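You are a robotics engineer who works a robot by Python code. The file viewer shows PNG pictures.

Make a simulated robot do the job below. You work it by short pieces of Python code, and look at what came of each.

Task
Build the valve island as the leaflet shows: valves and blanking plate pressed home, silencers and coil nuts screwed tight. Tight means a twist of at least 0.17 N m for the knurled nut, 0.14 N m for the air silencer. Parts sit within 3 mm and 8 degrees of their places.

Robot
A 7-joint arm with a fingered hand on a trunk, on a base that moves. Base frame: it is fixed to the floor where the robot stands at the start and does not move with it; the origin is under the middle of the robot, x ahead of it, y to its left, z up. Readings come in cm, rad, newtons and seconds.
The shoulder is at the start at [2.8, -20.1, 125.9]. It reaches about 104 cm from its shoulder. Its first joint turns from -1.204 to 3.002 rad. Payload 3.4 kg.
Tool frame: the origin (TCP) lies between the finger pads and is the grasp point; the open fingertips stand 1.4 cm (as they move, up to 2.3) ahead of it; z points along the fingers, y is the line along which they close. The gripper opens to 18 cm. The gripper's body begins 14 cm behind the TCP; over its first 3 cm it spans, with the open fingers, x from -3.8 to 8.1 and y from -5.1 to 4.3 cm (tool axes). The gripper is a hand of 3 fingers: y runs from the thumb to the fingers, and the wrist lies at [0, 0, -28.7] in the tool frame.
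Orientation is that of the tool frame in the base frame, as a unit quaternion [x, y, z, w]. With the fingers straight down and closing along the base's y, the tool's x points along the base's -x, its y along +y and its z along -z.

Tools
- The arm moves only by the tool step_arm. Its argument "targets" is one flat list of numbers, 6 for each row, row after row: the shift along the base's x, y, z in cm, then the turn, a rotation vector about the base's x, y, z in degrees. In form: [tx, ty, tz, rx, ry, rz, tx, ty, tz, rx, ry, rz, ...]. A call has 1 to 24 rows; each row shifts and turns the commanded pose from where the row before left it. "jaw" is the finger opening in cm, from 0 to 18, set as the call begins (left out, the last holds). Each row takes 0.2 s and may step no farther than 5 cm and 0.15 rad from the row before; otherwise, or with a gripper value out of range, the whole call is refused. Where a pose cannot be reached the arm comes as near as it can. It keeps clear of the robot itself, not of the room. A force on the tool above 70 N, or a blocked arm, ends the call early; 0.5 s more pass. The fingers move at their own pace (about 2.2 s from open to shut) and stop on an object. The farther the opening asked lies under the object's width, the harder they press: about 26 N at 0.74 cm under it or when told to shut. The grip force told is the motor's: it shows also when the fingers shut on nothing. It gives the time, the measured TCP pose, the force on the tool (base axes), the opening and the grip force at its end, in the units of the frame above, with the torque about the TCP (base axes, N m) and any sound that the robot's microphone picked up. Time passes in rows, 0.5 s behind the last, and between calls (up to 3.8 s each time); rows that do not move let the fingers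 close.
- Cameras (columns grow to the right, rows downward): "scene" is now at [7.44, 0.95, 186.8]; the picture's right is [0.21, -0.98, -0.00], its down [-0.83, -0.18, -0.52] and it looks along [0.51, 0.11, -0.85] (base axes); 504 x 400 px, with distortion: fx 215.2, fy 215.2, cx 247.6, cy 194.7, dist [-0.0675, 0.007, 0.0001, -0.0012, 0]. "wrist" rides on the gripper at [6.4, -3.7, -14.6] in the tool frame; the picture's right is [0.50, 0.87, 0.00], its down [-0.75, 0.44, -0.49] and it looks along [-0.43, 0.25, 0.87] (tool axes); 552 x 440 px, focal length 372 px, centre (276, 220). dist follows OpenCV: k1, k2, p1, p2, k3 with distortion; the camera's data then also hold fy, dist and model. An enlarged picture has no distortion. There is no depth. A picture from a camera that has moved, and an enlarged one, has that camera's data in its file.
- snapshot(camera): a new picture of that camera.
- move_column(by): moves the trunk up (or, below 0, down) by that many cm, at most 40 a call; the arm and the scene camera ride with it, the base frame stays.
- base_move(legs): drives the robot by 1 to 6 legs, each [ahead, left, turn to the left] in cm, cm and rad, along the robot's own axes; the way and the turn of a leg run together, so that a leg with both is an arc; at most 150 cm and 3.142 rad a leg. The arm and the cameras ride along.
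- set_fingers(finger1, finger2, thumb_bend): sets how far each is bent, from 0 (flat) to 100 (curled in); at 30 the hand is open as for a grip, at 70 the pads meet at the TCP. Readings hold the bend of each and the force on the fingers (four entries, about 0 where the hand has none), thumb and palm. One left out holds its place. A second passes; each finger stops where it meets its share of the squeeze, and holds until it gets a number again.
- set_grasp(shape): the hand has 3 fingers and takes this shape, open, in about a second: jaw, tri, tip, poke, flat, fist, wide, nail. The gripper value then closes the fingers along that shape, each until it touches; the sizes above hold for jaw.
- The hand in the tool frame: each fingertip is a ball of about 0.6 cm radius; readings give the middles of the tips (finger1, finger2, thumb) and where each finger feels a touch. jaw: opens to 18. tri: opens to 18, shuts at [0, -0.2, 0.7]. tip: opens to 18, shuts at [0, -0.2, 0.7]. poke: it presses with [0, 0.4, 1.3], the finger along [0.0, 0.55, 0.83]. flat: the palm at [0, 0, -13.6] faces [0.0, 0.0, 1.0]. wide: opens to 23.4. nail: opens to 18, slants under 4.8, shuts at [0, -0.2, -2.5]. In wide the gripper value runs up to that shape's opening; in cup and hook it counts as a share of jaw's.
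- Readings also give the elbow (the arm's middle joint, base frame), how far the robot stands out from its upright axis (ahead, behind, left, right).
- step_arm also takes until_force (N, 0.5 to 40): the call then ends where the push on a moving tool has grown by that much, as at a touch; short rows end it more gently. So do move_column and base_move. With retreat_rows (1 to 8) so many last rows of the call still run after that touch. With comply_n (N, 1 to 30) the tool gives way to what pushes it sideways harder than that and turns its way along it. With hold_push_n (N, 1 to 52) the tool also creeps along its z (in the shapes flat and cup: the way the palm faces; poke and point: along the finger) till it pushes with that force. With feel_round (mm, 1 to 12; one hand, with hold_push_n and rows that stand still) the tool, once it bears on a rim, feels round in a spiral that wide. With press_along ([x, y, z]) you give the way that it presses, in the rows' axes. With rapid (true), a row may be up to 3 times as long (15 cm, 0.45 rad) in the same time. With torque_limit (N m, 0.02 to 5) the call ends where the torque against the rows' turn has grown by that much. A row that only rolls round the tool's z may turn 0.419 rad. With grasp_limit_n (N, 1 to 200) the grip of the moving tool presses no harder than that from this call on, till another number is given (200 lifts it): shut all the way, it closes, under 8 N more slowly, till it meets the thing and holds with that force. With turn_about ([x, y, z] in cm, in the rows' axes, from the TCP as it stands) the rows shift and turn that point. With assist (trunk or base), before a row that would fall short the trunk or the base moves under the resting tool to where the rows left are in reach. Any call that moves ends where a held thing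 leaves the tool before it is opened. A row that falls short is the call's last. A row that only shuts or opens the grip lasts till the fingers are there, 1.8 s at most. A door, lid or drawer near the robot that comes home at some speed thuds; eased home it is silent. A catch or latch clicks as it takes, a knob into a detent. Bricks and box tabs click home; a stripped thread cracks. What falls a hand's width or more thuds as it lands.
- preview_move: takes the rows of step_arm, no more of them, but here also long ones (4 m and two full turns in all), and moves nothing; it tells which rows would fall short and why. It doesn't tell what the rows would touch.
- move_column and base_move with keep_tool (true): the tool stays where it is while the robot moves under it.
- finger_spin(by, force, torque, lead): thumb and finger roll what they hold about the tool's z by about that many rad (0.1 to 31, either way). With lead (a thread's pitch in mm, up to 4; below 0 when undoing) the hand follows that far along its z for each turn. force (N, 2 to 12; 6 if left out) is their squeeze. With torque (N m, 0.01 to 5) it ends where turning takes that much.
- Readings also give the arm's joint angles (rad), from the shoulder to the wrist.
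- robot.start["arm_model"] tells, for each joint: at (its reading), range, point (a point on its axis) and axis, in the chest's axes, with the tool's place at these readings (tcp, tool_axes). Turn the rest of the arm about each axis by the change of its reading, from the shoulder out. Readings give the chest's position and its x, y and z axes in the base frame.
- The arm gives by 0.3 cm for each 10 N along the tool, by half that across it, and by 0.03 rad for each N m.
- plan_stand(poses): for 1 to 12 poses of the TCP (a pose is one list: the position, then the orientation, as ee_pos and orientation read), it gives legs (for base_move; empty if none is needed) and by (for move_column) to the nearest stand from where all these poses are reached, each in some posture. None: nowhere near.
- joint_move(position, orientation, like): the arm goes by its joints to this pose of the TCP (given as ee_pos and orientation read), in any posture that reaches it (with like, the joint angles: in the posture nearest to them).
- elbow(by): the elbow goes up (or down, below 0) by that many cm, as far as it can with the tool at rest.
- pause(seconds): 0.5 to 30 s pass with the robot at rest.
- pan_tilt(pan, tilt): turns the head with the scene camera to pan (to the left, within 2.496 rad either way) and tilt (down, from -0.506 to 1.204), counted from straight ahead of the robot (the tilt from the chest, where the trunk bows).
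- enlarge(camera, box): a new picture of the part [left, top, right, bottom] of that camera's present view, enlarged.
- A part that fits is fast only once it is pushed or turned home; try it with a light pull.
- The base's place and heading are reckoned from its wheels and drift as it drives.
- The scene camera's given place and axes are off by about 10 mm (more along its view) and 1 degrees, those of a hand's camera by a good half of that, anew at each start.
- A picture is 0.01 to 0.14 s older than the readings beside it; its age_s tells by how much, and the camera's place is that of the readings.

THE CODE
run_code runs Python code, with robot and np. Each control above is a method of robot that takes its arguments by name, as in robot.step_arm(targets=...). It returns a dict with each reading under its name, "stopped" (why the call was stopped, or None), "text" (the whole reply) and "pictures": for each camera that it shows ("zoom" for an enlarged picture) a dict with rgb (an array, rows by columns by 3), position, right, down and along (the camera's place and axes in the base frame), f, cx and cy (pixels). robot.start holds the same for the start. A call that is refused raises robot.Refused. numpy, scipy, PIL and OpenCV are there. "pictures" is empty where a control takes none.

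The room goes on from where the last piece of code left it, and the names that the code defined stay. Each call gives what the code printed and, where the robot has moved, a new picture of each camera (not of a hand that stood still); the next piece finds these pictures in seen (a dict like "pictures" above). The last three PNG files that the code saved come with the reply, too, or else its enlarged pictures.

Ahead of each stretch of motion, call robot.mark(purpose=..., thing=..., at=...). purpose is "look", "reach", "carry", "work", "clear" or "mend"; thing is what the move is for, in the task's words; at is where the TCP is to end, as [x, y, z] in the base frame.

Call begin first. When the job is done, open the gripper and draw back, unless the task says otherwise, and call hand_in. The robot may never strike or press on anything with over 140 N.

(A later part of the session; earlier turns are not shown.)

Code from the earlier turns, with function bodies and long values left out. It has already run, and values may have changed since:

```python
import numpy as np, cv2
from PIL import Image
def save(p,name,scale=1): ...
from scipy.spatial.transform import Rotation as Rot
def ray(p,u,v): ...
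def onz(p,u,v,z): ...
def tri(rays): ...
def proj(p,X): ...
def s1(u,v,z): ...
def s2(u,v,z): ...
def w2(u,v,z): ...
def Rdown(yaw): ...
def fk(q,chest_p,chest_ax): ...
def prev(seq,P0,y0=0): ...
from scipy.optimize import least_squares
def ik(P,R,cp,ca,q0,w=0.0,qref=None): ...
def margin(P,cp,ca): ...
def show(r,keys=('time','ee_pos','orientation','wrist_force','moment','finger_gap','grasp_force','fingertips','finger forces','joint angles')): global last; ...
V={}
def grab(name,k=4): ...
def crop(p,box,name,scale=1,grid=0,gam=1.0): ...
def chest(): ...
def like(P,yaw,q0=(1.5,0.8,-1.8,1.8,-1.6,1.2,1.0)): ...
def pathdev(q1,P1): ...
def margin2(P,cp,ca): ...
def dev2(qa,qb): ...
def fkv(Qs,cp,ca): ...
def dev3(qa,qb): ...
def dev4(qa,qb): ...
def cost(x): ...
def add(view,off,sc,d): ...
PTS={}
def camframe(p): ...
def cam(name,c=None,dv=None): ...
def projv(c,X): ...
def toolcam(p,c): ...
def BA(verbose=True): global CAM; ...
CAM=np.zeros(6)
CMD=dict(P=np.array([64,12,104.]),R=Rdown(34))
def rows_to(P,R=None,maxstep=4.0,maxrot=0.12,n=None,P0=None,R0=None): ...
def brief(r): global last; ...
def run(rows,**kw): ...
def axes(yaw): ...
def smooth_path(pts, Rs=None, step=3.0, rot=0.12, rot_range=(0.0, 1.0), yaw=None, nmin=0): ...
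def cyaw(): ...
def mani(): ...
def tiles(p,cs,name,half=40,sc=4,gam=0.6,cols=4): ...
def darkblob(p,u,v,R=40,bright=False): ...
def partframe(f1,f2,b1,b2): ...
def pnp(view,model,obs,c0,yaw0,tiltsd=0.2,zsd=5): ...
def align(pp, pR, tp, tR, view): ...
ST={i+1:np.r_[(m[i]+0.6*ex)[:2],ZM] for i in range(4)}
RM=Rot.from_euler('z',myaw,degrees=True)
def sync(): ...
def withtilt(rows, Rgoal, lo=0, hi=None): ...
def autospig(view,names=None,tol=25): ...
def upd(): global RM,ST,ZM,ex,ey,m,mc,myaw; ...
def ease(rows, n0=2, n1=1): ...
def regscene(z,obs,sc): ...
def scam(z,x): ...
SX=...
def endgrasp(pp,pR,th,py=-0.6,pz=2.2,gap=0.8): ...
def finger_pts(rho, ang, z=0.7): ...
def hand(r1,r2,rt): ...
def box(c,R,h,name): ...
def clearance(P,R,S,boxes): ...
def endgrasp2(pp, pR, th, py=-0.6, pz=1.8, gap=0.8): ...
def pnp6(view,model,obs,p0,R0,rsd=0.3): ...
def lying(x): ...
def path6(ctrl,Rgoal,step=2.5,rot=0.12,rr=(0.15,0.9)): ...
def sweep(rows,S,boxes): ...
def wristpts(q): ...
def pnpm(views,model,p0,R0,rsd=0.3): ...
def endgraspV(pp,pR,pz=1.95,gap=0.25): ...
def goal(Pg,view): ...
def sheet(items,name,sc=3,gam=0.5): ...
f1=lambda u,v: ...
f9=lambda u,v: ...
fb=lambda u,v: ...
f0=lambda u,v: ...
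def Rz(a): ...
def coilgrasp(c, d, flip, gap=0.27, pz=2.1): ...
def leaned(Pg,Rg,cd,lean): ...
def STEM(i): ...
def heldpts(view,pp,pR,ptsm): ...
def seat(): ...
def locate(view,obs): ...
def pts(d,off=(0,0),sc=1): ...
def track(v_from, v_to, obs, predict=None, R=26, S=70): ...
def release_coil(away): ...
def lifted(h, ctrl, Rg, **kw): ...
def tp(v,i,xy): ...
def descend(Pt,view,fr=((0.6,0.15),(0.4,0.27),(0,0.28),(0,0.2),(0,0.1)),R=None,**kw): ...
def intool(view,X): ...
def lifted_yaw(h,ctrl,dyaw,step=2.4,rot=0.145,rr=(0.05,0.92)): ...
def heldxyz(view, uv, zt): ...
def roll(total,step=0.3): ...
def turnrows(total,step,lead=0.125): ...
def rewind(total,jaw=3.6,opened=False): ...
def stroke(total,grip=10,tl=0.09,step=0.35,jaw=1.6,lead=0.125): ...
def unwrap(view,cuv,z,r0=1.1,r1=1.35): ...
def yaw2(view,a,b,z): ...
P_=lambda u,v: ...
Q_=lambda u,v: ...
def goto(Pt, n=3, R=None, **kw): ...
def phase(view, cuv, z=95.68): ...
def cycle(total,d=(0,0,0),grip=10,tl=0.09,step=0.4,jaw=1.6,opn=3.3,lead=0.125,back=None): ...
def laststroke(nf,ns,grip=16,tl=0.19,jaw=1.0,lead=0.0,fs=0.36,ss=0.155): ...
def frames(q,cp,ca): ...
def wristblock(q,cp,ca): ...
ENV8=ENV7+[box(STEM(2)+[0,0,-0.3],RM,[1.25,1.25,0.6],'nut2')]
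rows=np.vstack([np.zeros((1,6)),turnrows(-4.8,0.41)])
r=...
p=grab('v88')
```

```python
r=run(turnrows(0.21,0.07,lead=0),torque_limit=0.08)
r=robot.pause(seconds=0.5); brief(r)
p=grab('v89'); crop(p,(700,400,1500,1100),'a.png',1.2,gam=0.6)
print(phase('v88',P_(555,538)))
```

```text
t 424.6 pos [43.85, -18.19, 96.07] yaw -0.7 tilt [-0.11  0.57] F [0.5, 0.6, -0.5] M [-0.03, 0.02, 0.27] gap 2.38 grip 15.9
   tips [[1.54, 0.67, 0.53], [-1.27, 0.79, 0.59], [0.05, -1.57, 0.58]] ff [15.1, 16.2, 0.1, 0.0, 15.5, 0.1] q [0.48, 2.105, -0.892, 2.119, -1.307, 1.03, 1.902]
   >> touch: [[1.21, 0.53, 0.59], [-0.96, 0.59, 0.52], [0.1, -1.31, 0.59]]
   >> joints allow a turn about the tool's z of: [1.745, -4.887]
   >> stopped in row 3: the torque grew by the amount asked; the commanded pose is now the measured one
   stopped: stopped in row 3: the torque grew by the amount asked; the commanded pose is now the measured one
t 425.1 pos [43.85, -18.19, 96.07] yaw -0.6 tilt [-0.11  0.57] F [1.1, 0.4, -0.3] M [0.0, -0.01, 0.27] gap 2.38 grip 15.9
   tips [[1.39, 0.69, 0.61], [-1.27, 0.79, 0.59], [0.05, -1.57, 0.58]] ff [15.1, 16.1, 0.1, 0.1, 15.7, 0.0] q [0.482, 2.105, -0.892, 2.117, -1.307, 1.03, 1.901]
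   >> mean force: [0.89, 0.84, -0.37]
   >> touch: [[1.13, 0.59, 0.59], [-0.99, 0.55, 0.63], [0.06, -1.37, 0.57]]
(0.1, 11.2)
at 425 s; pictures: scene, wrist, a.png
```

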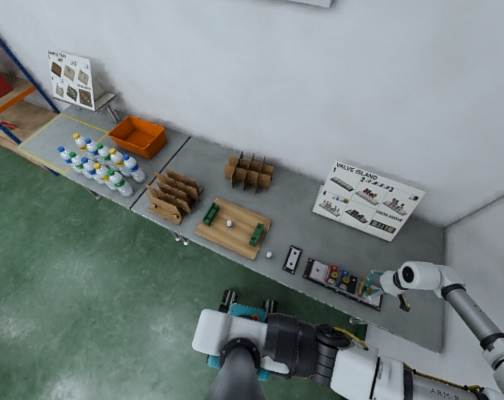

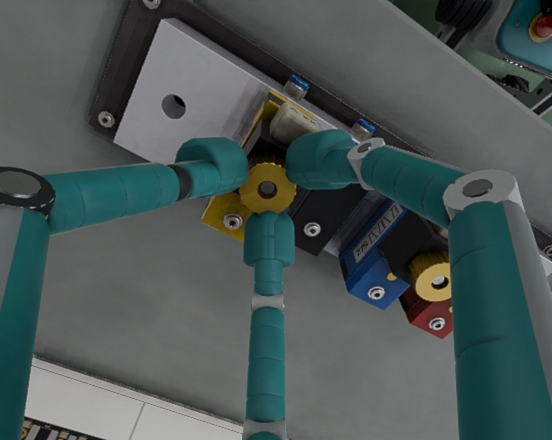

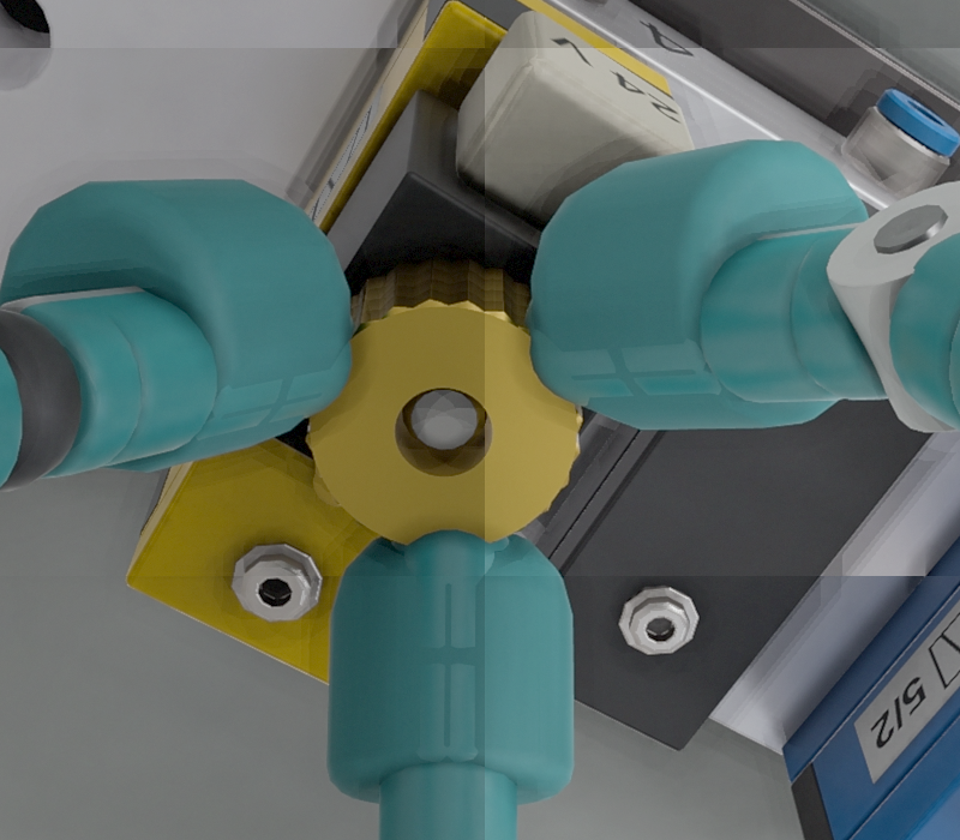

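```python
z1=robot.enlarge(camera='scene',box=[190,185,310,280])['pictures']['zoom']; Image.fromarray(z1['rgb']).resize((1260,1000),Image.BICUBIC).save('a.png')
print(SX)
for v in V:
    if 'P' not in V[v]: continue
    try:
        cc=cam(v); u=projv(cc,[[44,25,88],[51,50,89]]); dd=(np.array([[44,25,88],[51,50,89]])-cc['position'])@cc['along']
        H,W_=V[v]['rgb'].shape[:2]
        ins=[(0<a<W_ and 0<b_<H and d_>0) for (a,b_),d_ in zip(u,dd)]
        if any(ins): print(v,ins,np.round(u),np.round(dd))
    except Exception as e: print(v,'err',e)
```

```text
[-0.005  0.006 -0.008 -0.799 -1.27   0.838]
v1 [np.True_, np.True_] [[1903. 1182.]
 [2109. 1576.]] [55. 65.]
v2 [np.False_, np.True_] [[2214.  566.]
 [2069. 1439.]] [31. 43.]
v16 [np.True_, np.True_] [[798. 728.]
 [645. 739.]] [58. 81.]
v17 [np.True_, np.True_] [[804. 735.]
 [657. 731.]] [58. 81.]
v18 [np.True_, np.True_] [[798. 748.]
 [655. 738.]] [59. 81.]
v19 [np.True_, np.True_] [[ 679.  992.]
 [ 514. 1016.]] [57. 78.]
v20 [np.True_, np.True_] [[ 669. 1014.]
 [ 505. 1033.]] [56. 77.]
v21 [np.True_, np.True_] [[ 664. 1016.]
 [ 500. 1035.]] [56. 77.]
v29 [np.True_, np.False_] [[ 332. 1704.]
 [-137. 2113.]] [35. 44.]
v32 [np.True_, np.False_] [[ 393. 1658.]
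 [-120. 2110.]] [32. 41.]
v34 [np.True_, np.False_] [[1909. 1650.]
 [1673. 2245.]] [30. 42.]
at 425 s; pictures: a.png
```

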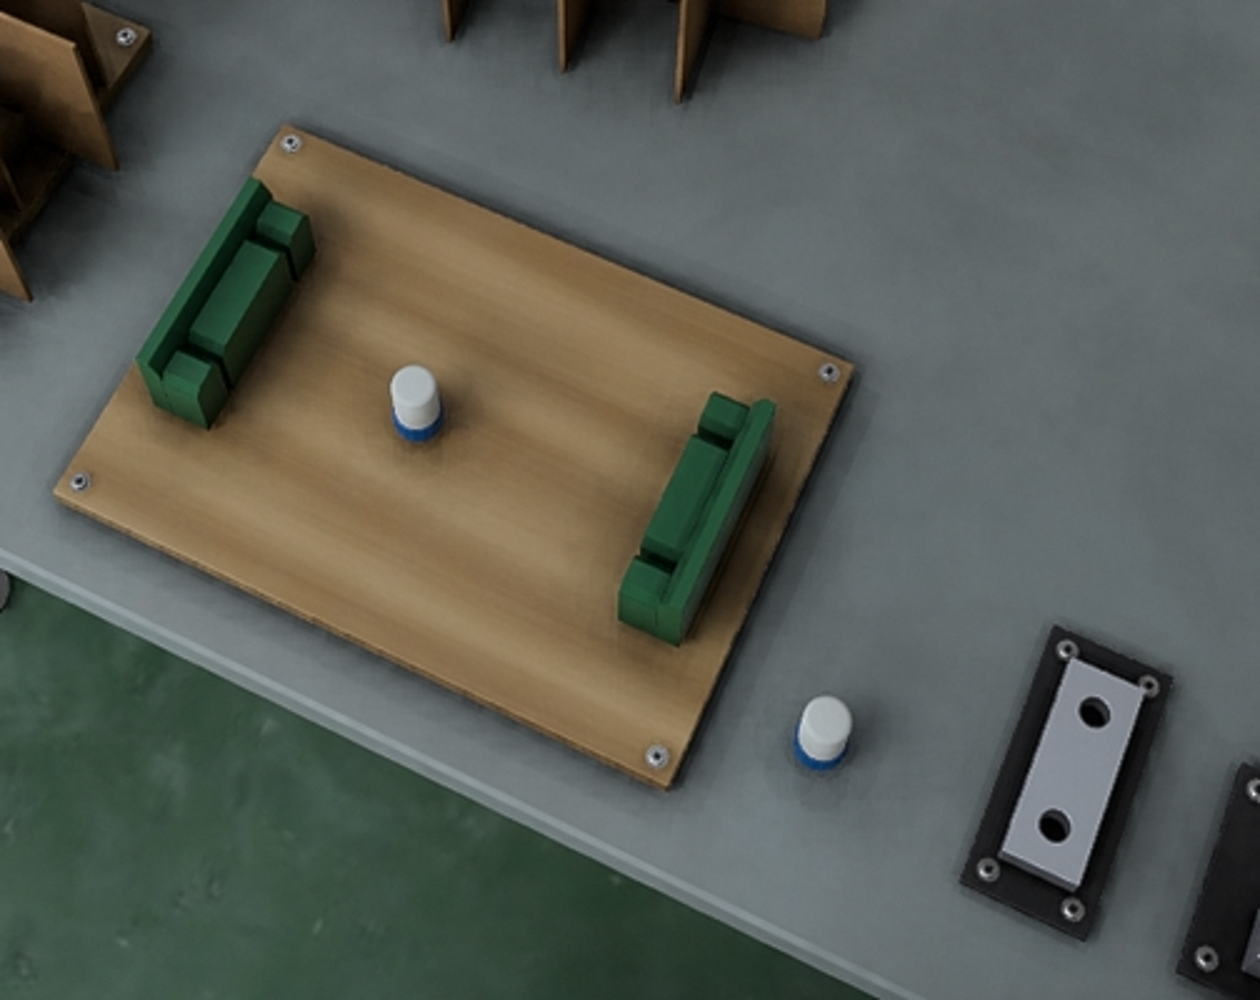

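```python
items=[('v29',(332,1640),150),('v32',(393,1620),140),('v34',(1909,1620),140),('v2',(2069,1439),130),('v18',(730,740),130),('v21',(590,1020),130)]
W=Image.new('RGB',(1500,1000))
for i,(v,(u,w_),h) in enumerate(items):
    im=Image.fromarray((255*(V[v]['rgb']/255.)**0.7).astype(np.uint8)).crop((u-h,w_-h,u+h,w_+h)).resize((500,500),Image.BICUBIC); W.paste(im,((i%3)*500,(i//3)*500))
W.save('a.png')
crop(V['v1'],(1750,1000,2208,1760),'b.png',1.6,gam=0.7)
```

```text
at 425 s; pictures: a.png, b.png
```

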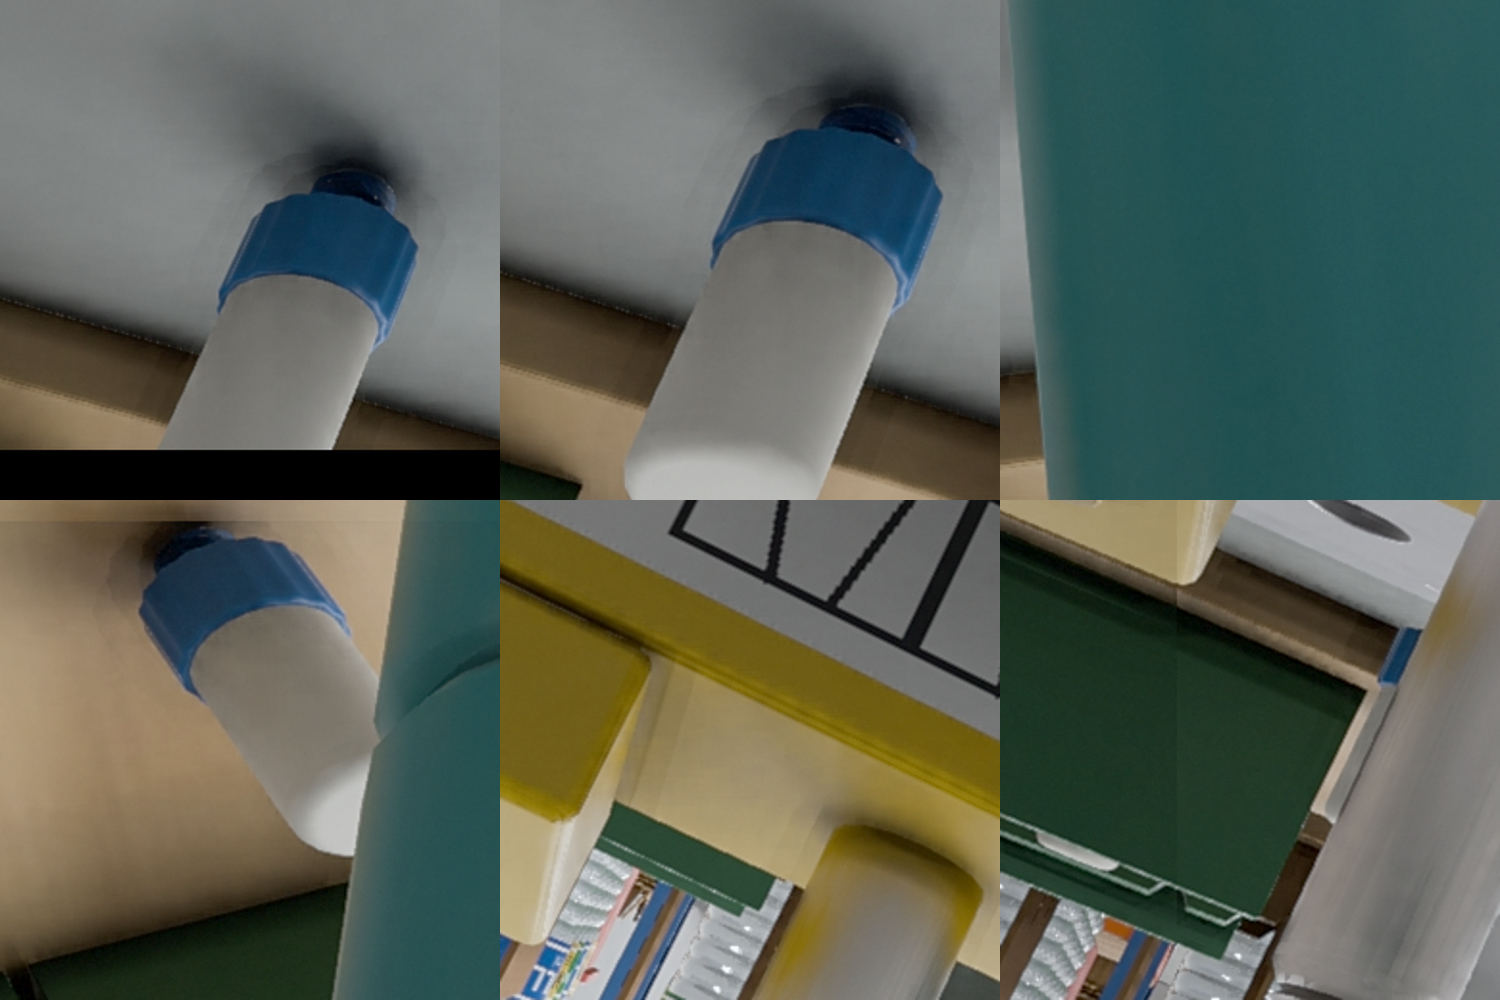

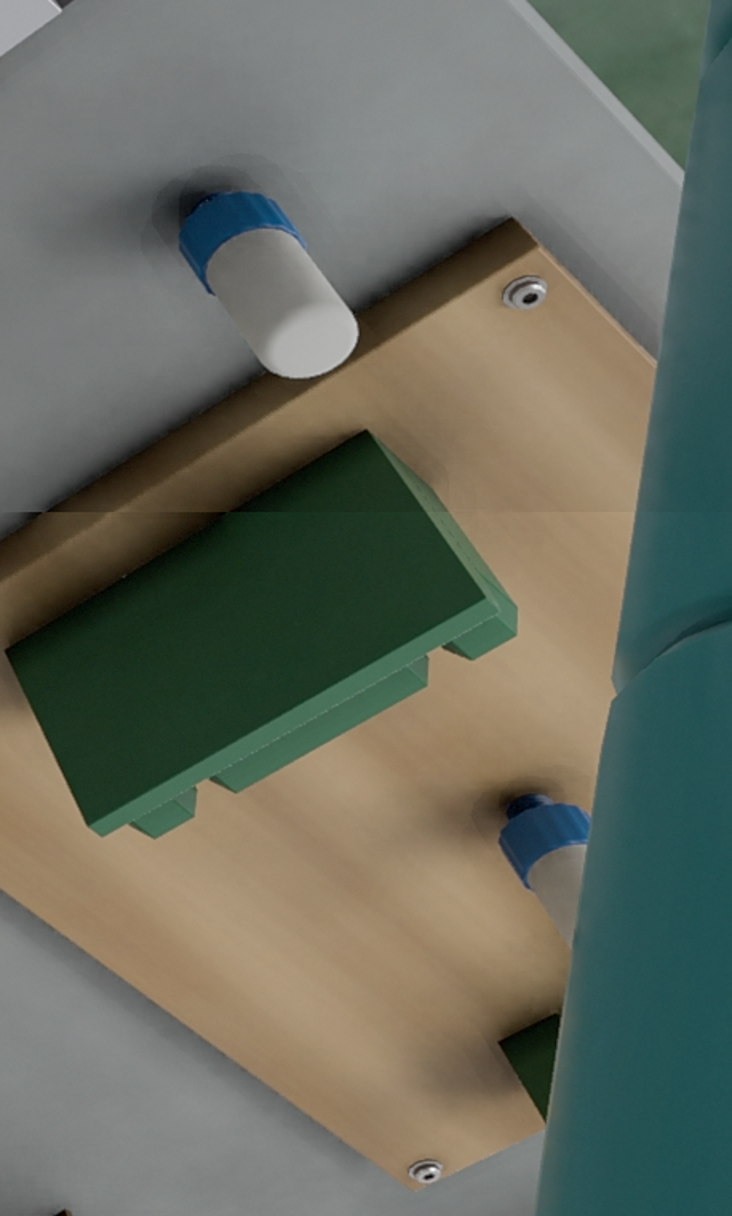

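```python
x=regscene(z1,{'h1':(1054,826),'h2':(1094,712),'hs1':(1149,686),'hs2':(1067,650),'bs':(828,372),'scLF':(1206,958)},2.5)
sc=scam(z1,x); S_=lambda u,v:(u/2.5,v/2.5); V1=lambda u,v:(1750+u/1.6,1000+v/1.6)
print('board screw',tri([ray(sc,*S_(657,756)),ray(cam('v1'),*V1(529,298))]))
T1,res=tri([ray(sc,*S_(827,720)),ray(cam('v1'),*V1(311,339))]); print('sil1 top',T1,res)
V2=lambda u,v:(2069-130+u/(500/260),1439-130+(v-500)/(500/260))
T2,res=tri([ray(sc,*S_(413,386)),ray(cam('v2'),*V2(358,815))]); print('sil2 top',T2,res)
print('sofa tops',tri([ray(sc,*S_(668,606)),ray(cam('v1'),*V1(497,612))]),tri([ray(sc,*S_(776,405)),ray(cam('v1'),*V1(88,826))]))
print('left sofa',onz(sc,*S_(252,180),91.8),onz(sc,*S_(150,360),91.8),onz(sc,*S_(210,428),86.2),onz(sc,*S_(314,250),86.2))
from PIL import ImageDraw
def circ(cc,c,r,n=60):
    a=np.linspace(0,2*np.pi,n); return projv(cc,np.array(c)+r*np.c_[np.cos(a),np.sin(a),0*a])
def overlay(view,rings,box_,scale,name,gam=0.7):
    l,t,r_,b=box_; im=Image.fromarray((255*(V[view]['rgb']/255.)**gam).astype(np.uint8)).crop(box_); im=im.resize((int(im.width*scale),int(im.height*scale)),Image.BICUBIC); d=ImageDraw.Draw(im)
    for c,r in rings: d.line([tuple(q) for q in (circ(cam(view),c,r)-[l,t])*scale],fill=(255,0,0),width=1)
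    im.save(name)
sil=lambda c,zb:[([c[0],c[1],zb+h],r) for h,r in ((0,0.6),(1.3,1.3),(2.7,1.3),(2.7,1.15),(5.8,1.15))]
overlay('v32',sil(T1,85.03),(250,1480,550,1760),3.5,'a.png'); overlay('v1',sil(T1,85.03),(1820,1080,2020,1280),5,'b.png')
```

```text
scene corr [-0.483  0.376 -0.914] [-0.401 -0.747  0.824] rms 0.1704936636354234
board screw (array([39.89 , 31.993, 86.506]), [0.05526185949053412, 0.05526185949054348])
sil1 top [43.52  25.429 89.729] [0.02283656215511724, 0.02283656215512676]
sil2 top [50.305 49.216 90.813] [0.14842816587752727, 0.14842816587752422]
sofa tops (array([44.999, 33.757, 91.618]), [0.10187567822123994, 0.10187567822122563]) (array([55.92 , 32.851, 91.639]), [0.013242614998630274, 0.013242614998651068])
left sofa [56.539 61.121 91.8  ] [45.955 60.893 91.8  ] [45.786 58.483 86.2  ] [56.632 58.356 86.2  ]
at 425 s; pictures: a.png, b.png
```

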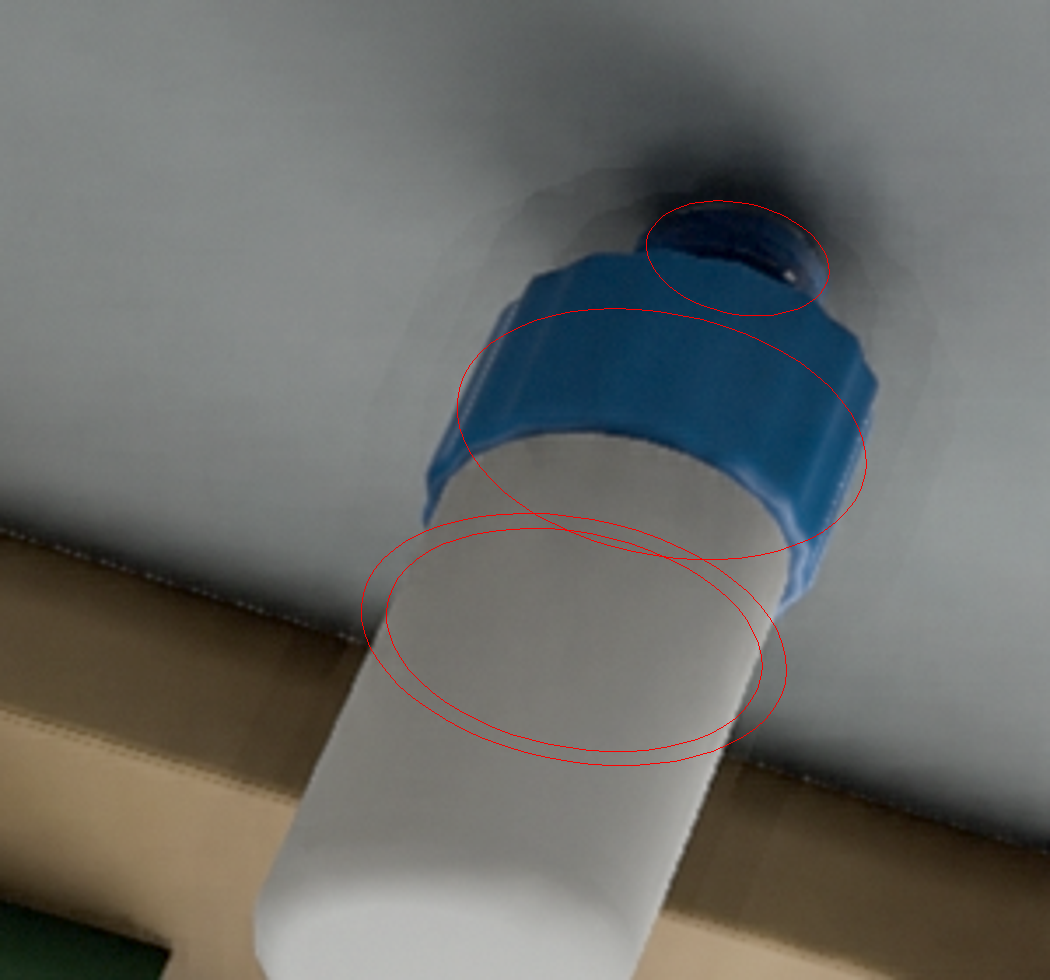

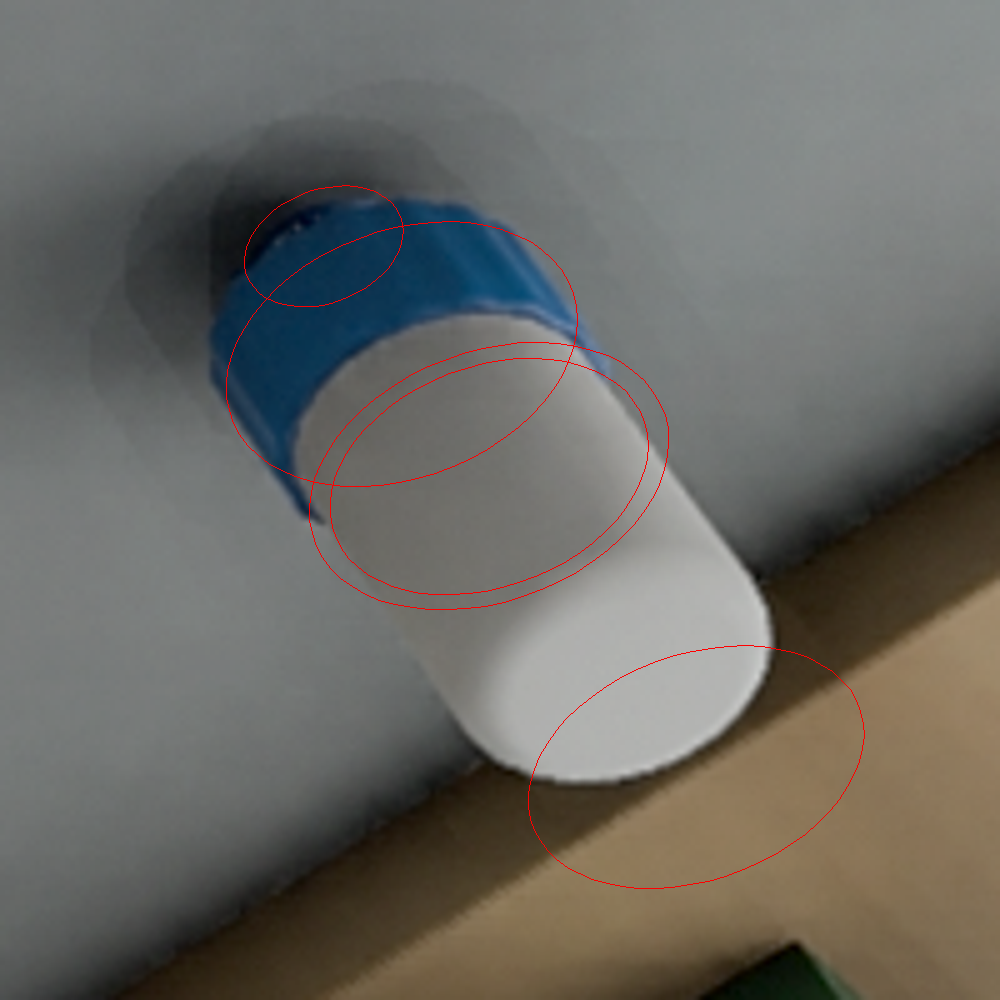

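```python
def toolray_plane(uv,ang,offs,view='v44'):
    o_,d_=ray(cam(view,CAM,np.zeros(6)),*uv); Rt=Rot.from_quat(V[view]['Q']); o_=Rt.inv().apply(o_-V[view]['P']); d_=Rt.inv().apply(d_)
    a=np.radians(ang); er=np.array([np.cos(a),np.sin(a),0]); n=np.array([-np.sin(a),np.cos(a),0]); n*=np.sign(o_@n)
    X=o_+d_*(offs-o_@n)/(d_@n); return round(X@er,2),round(X[2],2)
print('bend68 f1 DIP',toolray_plane((1412,622),30,0.72),'PIP',toolray_plane((1840,778),30,0.85))
print('nut grip f1 DIP',toolray_plane(P_(1143,303),30,0.72,'v71'),'open3.3',toolray_plane((385*4+2,141*4+2),30,0.72,'v86'))
def fingcaps(rho,ang,z=0.65):
    al=np.radians(np.interp(rho,[0.6,3.6,9.6],[45,34,8])); er=np.array([np.cos(np.radians(ang)),np.sin(np.radians(ang)),0]); ez=np.array([0,0,1.])
    tip=rho*er+z*ez; dip=tip+4.05*(np.sin(al)*er-np.cos(al)*ez); pip=er*np.interp(rho,[0.6,3.6,9.6],[5.2,6.6,8.6])+ez*np.interp(rho,[0.6,3.6,9.6],[-7.1,-7.7,-8.2])
    return tip,dip,pip
for rho in (0.75,1.08,1.85,2.3): t,d,p_=fingcaps(rho,0); print(rho,np.round(d,2),np.round(p_,2))
def clr(hole,st,tipz,rho,az):
    t,d,p_=fingcaps(rho,0); Cs=[(t+(d-t)*s,0.66+0.06*s) for s in np.linspace(0,1,15)]+[(d+(p_-d)*s,0.77) for s in np.linspace(0,1,12)]
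    a=np.radians(az); best=9
    for c_,r_ in Cs:
        X=np.array([hole[0]+c_[0]*np.cos(a),hole[1]+c_[0]*np.sin(a),tipz+0.65-c_[2]]); q=RM.inv().apply(X-STEM(st)*[1,1,0])
        def bx(c,h): e=np.abs(q-c)-h; return np.linalg.norm(np.maximum(e,0))+min(e.max(),0)
        e=np.array([np.hypot(q[0],q[1])-1.27,abs(q[2]-95.1)-0.62]); dn=np.linalg.norm(np.maximum(e,0))+min(e.max(),0)
        best=min(best,min(bx([0,0,93.0],[1.5,1.42,1.58]),bx([-2.2,0,93.0],[0.75,1.05,1.1]),bx([3.25,0,90.5],[1.65,1.5,2.0]),dn)-r_)
    return best
for nm,h,st,c0 in (('holeR',PTS['holeR'],4,95),('holeL',PTS['holeL'],1,-100)):
    for tipz,rho in ((92.0,1.85),(91.8,1.85),(91.8,2.25),(91.2,1.85),(92.97,0.75),(92.97,0.9),(93.4,0.9)):
        azs=np.arange(c0-70,c0+71,2); cs=np.array([clr(h,st,tipz,rho,a) for a in azs]); bad=azs[cs<0.15]
        print(nm,tipz,rho,'min',round(cs.min(),2),'blocked',(bad.min(),bad.max()) if len(bad) else None)
```

```text
bend68 f1 DIP (np.float64(3.92), np.float64(-2.13)) PIP (np.float64(5.49), np.float64(-6.96))
nut grip f1 DIP (np.float64(4.08), np.float64(-2.43)) open3.3 (np.float64(5.05), np.float64(-2.45))
0.75 [ 3.59  0.   -2.24] [ 5.27  0.   -7.13]
1.08 [ 3.85  0.   -2.3 ] [ 5.42  0.   -7.2 ]
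1.85 [ 4.48  0.   -2.43] [ 5.78  0.   -7.35]
2.3 [ 4.84  0.   -2.51] [ 5.99  0.   -7.44]
holeR 92.0 1.85 min -0.79 blocked (np.int64(75), np.int64(125))
holeR 91.8 1.85 min -0.79 blocked (np.int64(75), np.int64(127))
holeR 91.8 2.25 min -1.09 blocked (np.int64(75), np.int64(129))
holeR 91.2 1.85 min -0.95 blocked (np.int64(73), np.int64(129))
holeR 92.97 0.75 min 0.23 blocked None
holeR 92.97 0.9 min 0.11 blocked (np.int64(97), np.int64(105))
holeR 93.4 0.9 min 0.28 blocked None
holeL 92.0 1.85 min -0.79 blocked (np.int64(-128), np.int64(-78))
holeL 91.8 1.85 min -0.79 blocked (np.int64(-130), np.int64(-78))
holeL 91.8 2.25 min -1.09 blocked (np.int64(-132), np.int64(-78))
holeL 91.2 1.85 min -0.95 blocked (np.int64(-132), np.int64(-78))
holeL 92.97 0.75 min 0.23 blocked None
holeL 92.97 0.9 min 0.11 blocked (np.int64(-108), np.int64(-100))
holeL 93.4 0.9 min 0.28 blocked None
at 425 s; pictures: none, as the robot has not moved
```

```python
sync()
SIL1=np.array([43.52,25.43,89.78]); SIL2=np.array([50.3,49.22,90.95])
Pn=SIL1+[0,0,-0.25]; Ph=SIL1+[0,0,2.6]
P0=CMD['P'].copy()
rows=lifted(1.8,[P0+[0,0,4.5],[53,-8,103],[52,18,101],Ph+[0,0,5],Ph],Rdown(150),step=3.0,rot=0.147,rr=(0.0,0.97))
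rows=np.vstack([np.zeros((1,6)),rows])
ENV9=[b_ for b_ in ENV8 if b_[3]!='yellow']+[box(STEM(4)+[0,0,-0.3],RM,[1.25,1.25,0.6],'nut3'),box(ST[4]+[0,0,2.1],RM,[3.7,1.5,2.1],'yellow'),box([50.5,34.8,88.9],Rz(-2),[5.6,2.2,2.8],'greenR'),box([51.2,60,88.9],Rz(-2),[5.6,2.2,2.8],'greenL')]
print(len(rows),sweep(rows[1:],hand(2.7,2.7,2.7),ENV9+[box(SIL1-[0,0,2.4],RM,[1.2,1.2,2.4],'sil1')]))
print(robot.preview_move(targets=[float(x) for x in rows[:24].ravel()])['text'])
```

```text
23 {'manifold': (9.04, 'th', 2), 'blank': (7.34, 'f2', 2), 'holder': (7.15, 'f1', 21), 'bstem': (3.65, 'f1', 5), 'bblock': (6.09, 'f2', 3), 'rstem': (3.85, 'f1', 8), 'rblock': (6.52, 'f1', 9), 'coil1': (4.78, 'f1', 9), 'coil2': (4.64, 'f1', 5), 'coil4': (3.27, 'th', 2), 'nut1': (3.54, 'f1', 8), 'nut2': (3.35, 'f1', 5), 'nut3': (2.03, 'th', 2), 'yellow': (4.93, 'th', 2), 'greenR': (2.67, 'th', 21), 'greenL': (27.24, 'th', 21), 'sil1': (1.58, 'f1', 21)}
every row is in reach
fingertips at the last pose, as now bent (base frame): [[44.4, 24.2, 91.9], [42.0, 25.5, 91.9], [44.3, 26.9, 91.9]]
at 425 s; pictures: scene, wrist
```

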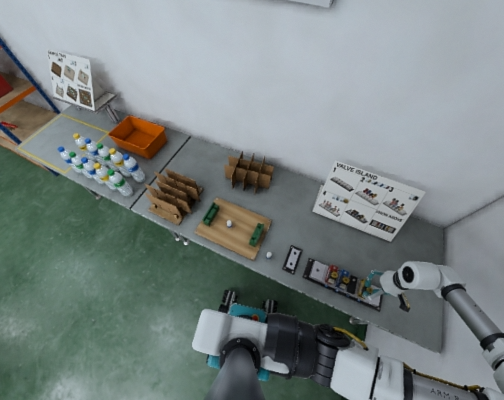

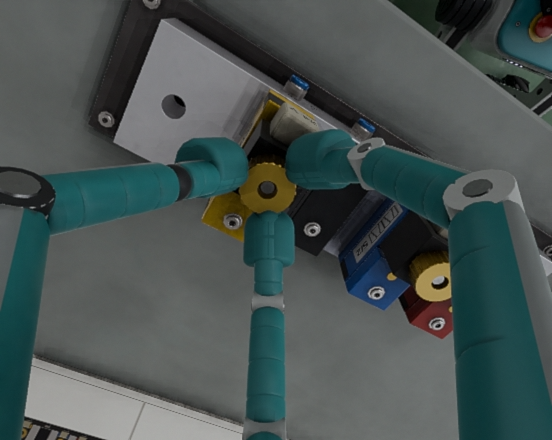

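```python
robot.mark(purpose='reach',thing='air silencer',at=[float(x) for x in Pn])
r=run(rows,jaw=4.0); print(r['elbow'])
p=grab('v90'); crop(p,(700,350,1500,1050),'a.png',1.5,gam=0.8)
sil=lambda c,zb:[([c[0],c[1],zb+h],r) for h,r in ((0.95,1.3),(2.1,1.3),(2.1,1.2),(4.55,1.2),(4.78,0.98))]
overlay('v90',sil(SIL1,85.02),(920,480,1220,820),3.5,'b.png',gam=0.9)
```

```text
t 432.7 pos [43.55, 25.62, 92.48] yaw 149.5 tilt [ 0. -0.] F [0.9, -0.5, -0.1] M [0.0, -0.01, 0.0] gap 4.0 grip 0.0
   tips [[2.27, 1.32, 0.65], [-2.28, 1.3, 0.81], [-0.03, -2.57, 0.66]] ff [0.0, 0.1, 0.1, 0.0, 0.0, 0.1] q [1.422, 0.62, -1.522, 2.114, -1.721, 1.6, 0.641]
   >> joints allow a turn about the tool's z of: [2.443, -3.665]
[50.47, -9.08, 121.06]
at 433 s; pictures: scene, wrist, a.png, b.png
```

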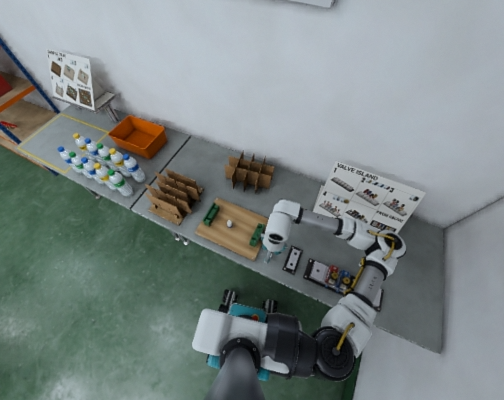

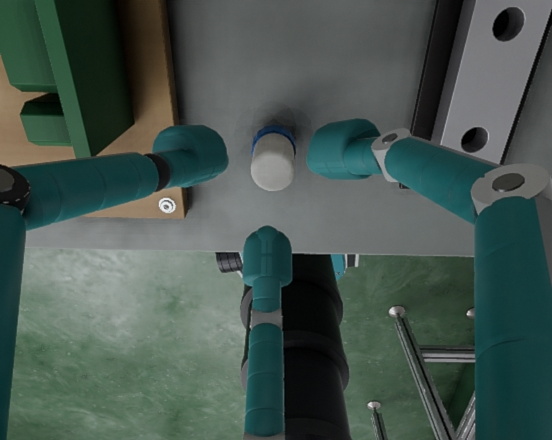

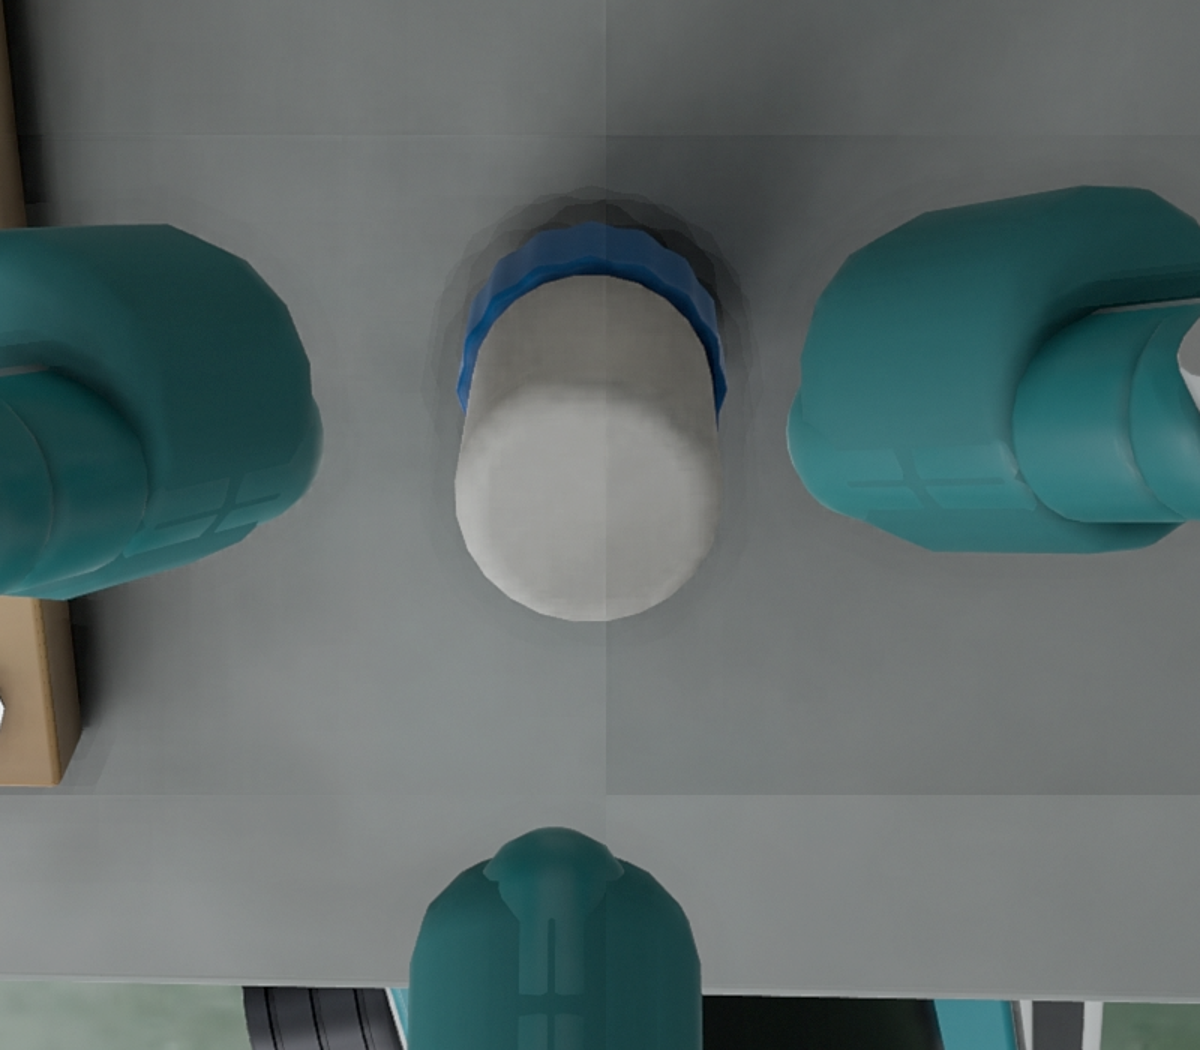

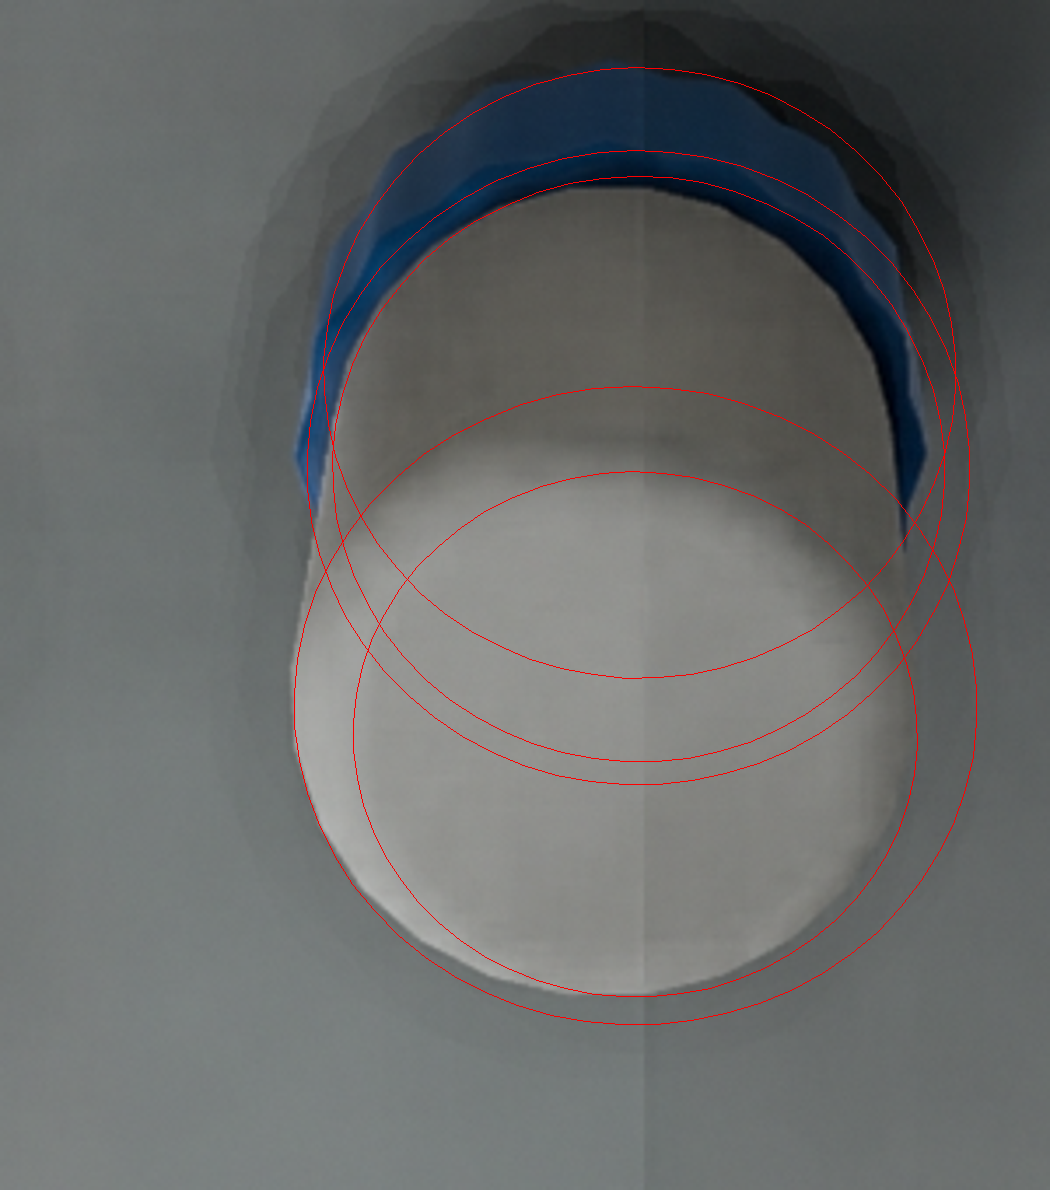

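```python
def ringres(cc,p0,Rs,h,r,uv):
    # radial residual (cm) of pixel rays on the plane at height h of the part
    n=Rs.apply([0,0,1.]); c=np.array(p0)+h*n; out=[]
    for q in uv:
        o_,d_=ray(cc,*q); X=o_+d_*((c-o_)@n)/(d_@n); out.append(np.linalg.norm(X-c)-r)
    return np.array(out)
B_=lambda L,o=(920,480),s=3.5:[(o[0]+u/s,o[1]+v/s) for u,v in L]
junc=B_([(345,365),(385,292),(445,236),(520,200),(610,186),(715,207),(785,248),(840,300),(875,362)])
top=B_([(291,690),(305,790),(360,890),(425,942),(490,975),(600,995),(720,975),(800,930),(870,860),(903,780)])
teeth=B_([(615,58),(487,82),(740,85),(393,153),(838,155),(330,262),(897,250)]); t2=B_([(296,458),(928,452)])
cc=cam('v90'); I3=Rot.identity()
f=lambda x:np.r_[ringres(cc,[x[0],x[1],85.02],I3,2.1,x[2],junc),ringres(cc,[x[0],x[1],85.02],I3,x[4],x[3],top),ringres(cc,[x[0],x[1],85.02],I3,x[6],x[5],teeth),ringres(cc,[x[0],x[1],85.02],I3,2.08,x[5],t2)]
s=least_squares(f,[43.5,25.4,1.1,1.08,4.6,1.25,0.95]); print(s.x,np.round(s.fun,3))
SM=dict(rb=s.x[2],rt=s.x[3],ht=s.x[4],rc=s.x[5],hc=s.x[6]); s1=np.array([s.x[0],s.x[1],85.02])
print('in tool at grip height',intool('v90',s1+[0,0,4]))
```

```text
[43.575 25.539  1.107  1.092  4.644  1.237  0.76 ] [-0.002  0.003  0.004  0.002  0.003 -0.003 -0.009  0.001  0.001  0.002  0.003  0.012 -0.     0.    -0.002 -0.001 -0.006  0.003 -0.011 -0.004  0.006 -0.001
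 -0.008  0.004 -0.011  0.009 -0.004  0.007]
in tool at grip height [0.062 0.057 3.46 ]
at 433 s; pictures: none, as the robot has not moved
```

```python
NAT=np.array([-0.08,-0.08,0])
Pt=np.r_[s1[:2],89.5]-CMD['R'].apply(NAT)
r=descend(Pt,'v90',until_force=3)
p=grab('v91'); overlay('v91',[(s1+[0,0,h],r_) for h,r_ in ((2.1,1.107),(4.644,1.092))],(920,560,1220,900),3.5,'b.png',gam=0.9)
print(intool('v91',s1+[0,0,3.9]))
```

```text
t 434.4 pos [43.64, 25.5, 89.58] yaw 149.5 tilt [ 0. -0.] F [0.0, -0.6, -0.2] M [-0.01, 0.0, 0.0] gap 4.0 grip 0.1
   tips [[2.27, 1.32, 0.65], [-2.28, 1.3, 0.81], [-0.03, -2.57, 0.66]] ff [0.0, 0.0, 0.0, 0.0, 0.1, 0.1] q [1.377, 0.627, -1.553, 2.103, -1.782, 1.567, 0.627]
   >> joints allow a turn about the tool's z of: [2.443, -3.665]
[-0.076 -0.001  0.66 ]
at 434 s; pictures: scene, wrist, b.png
```

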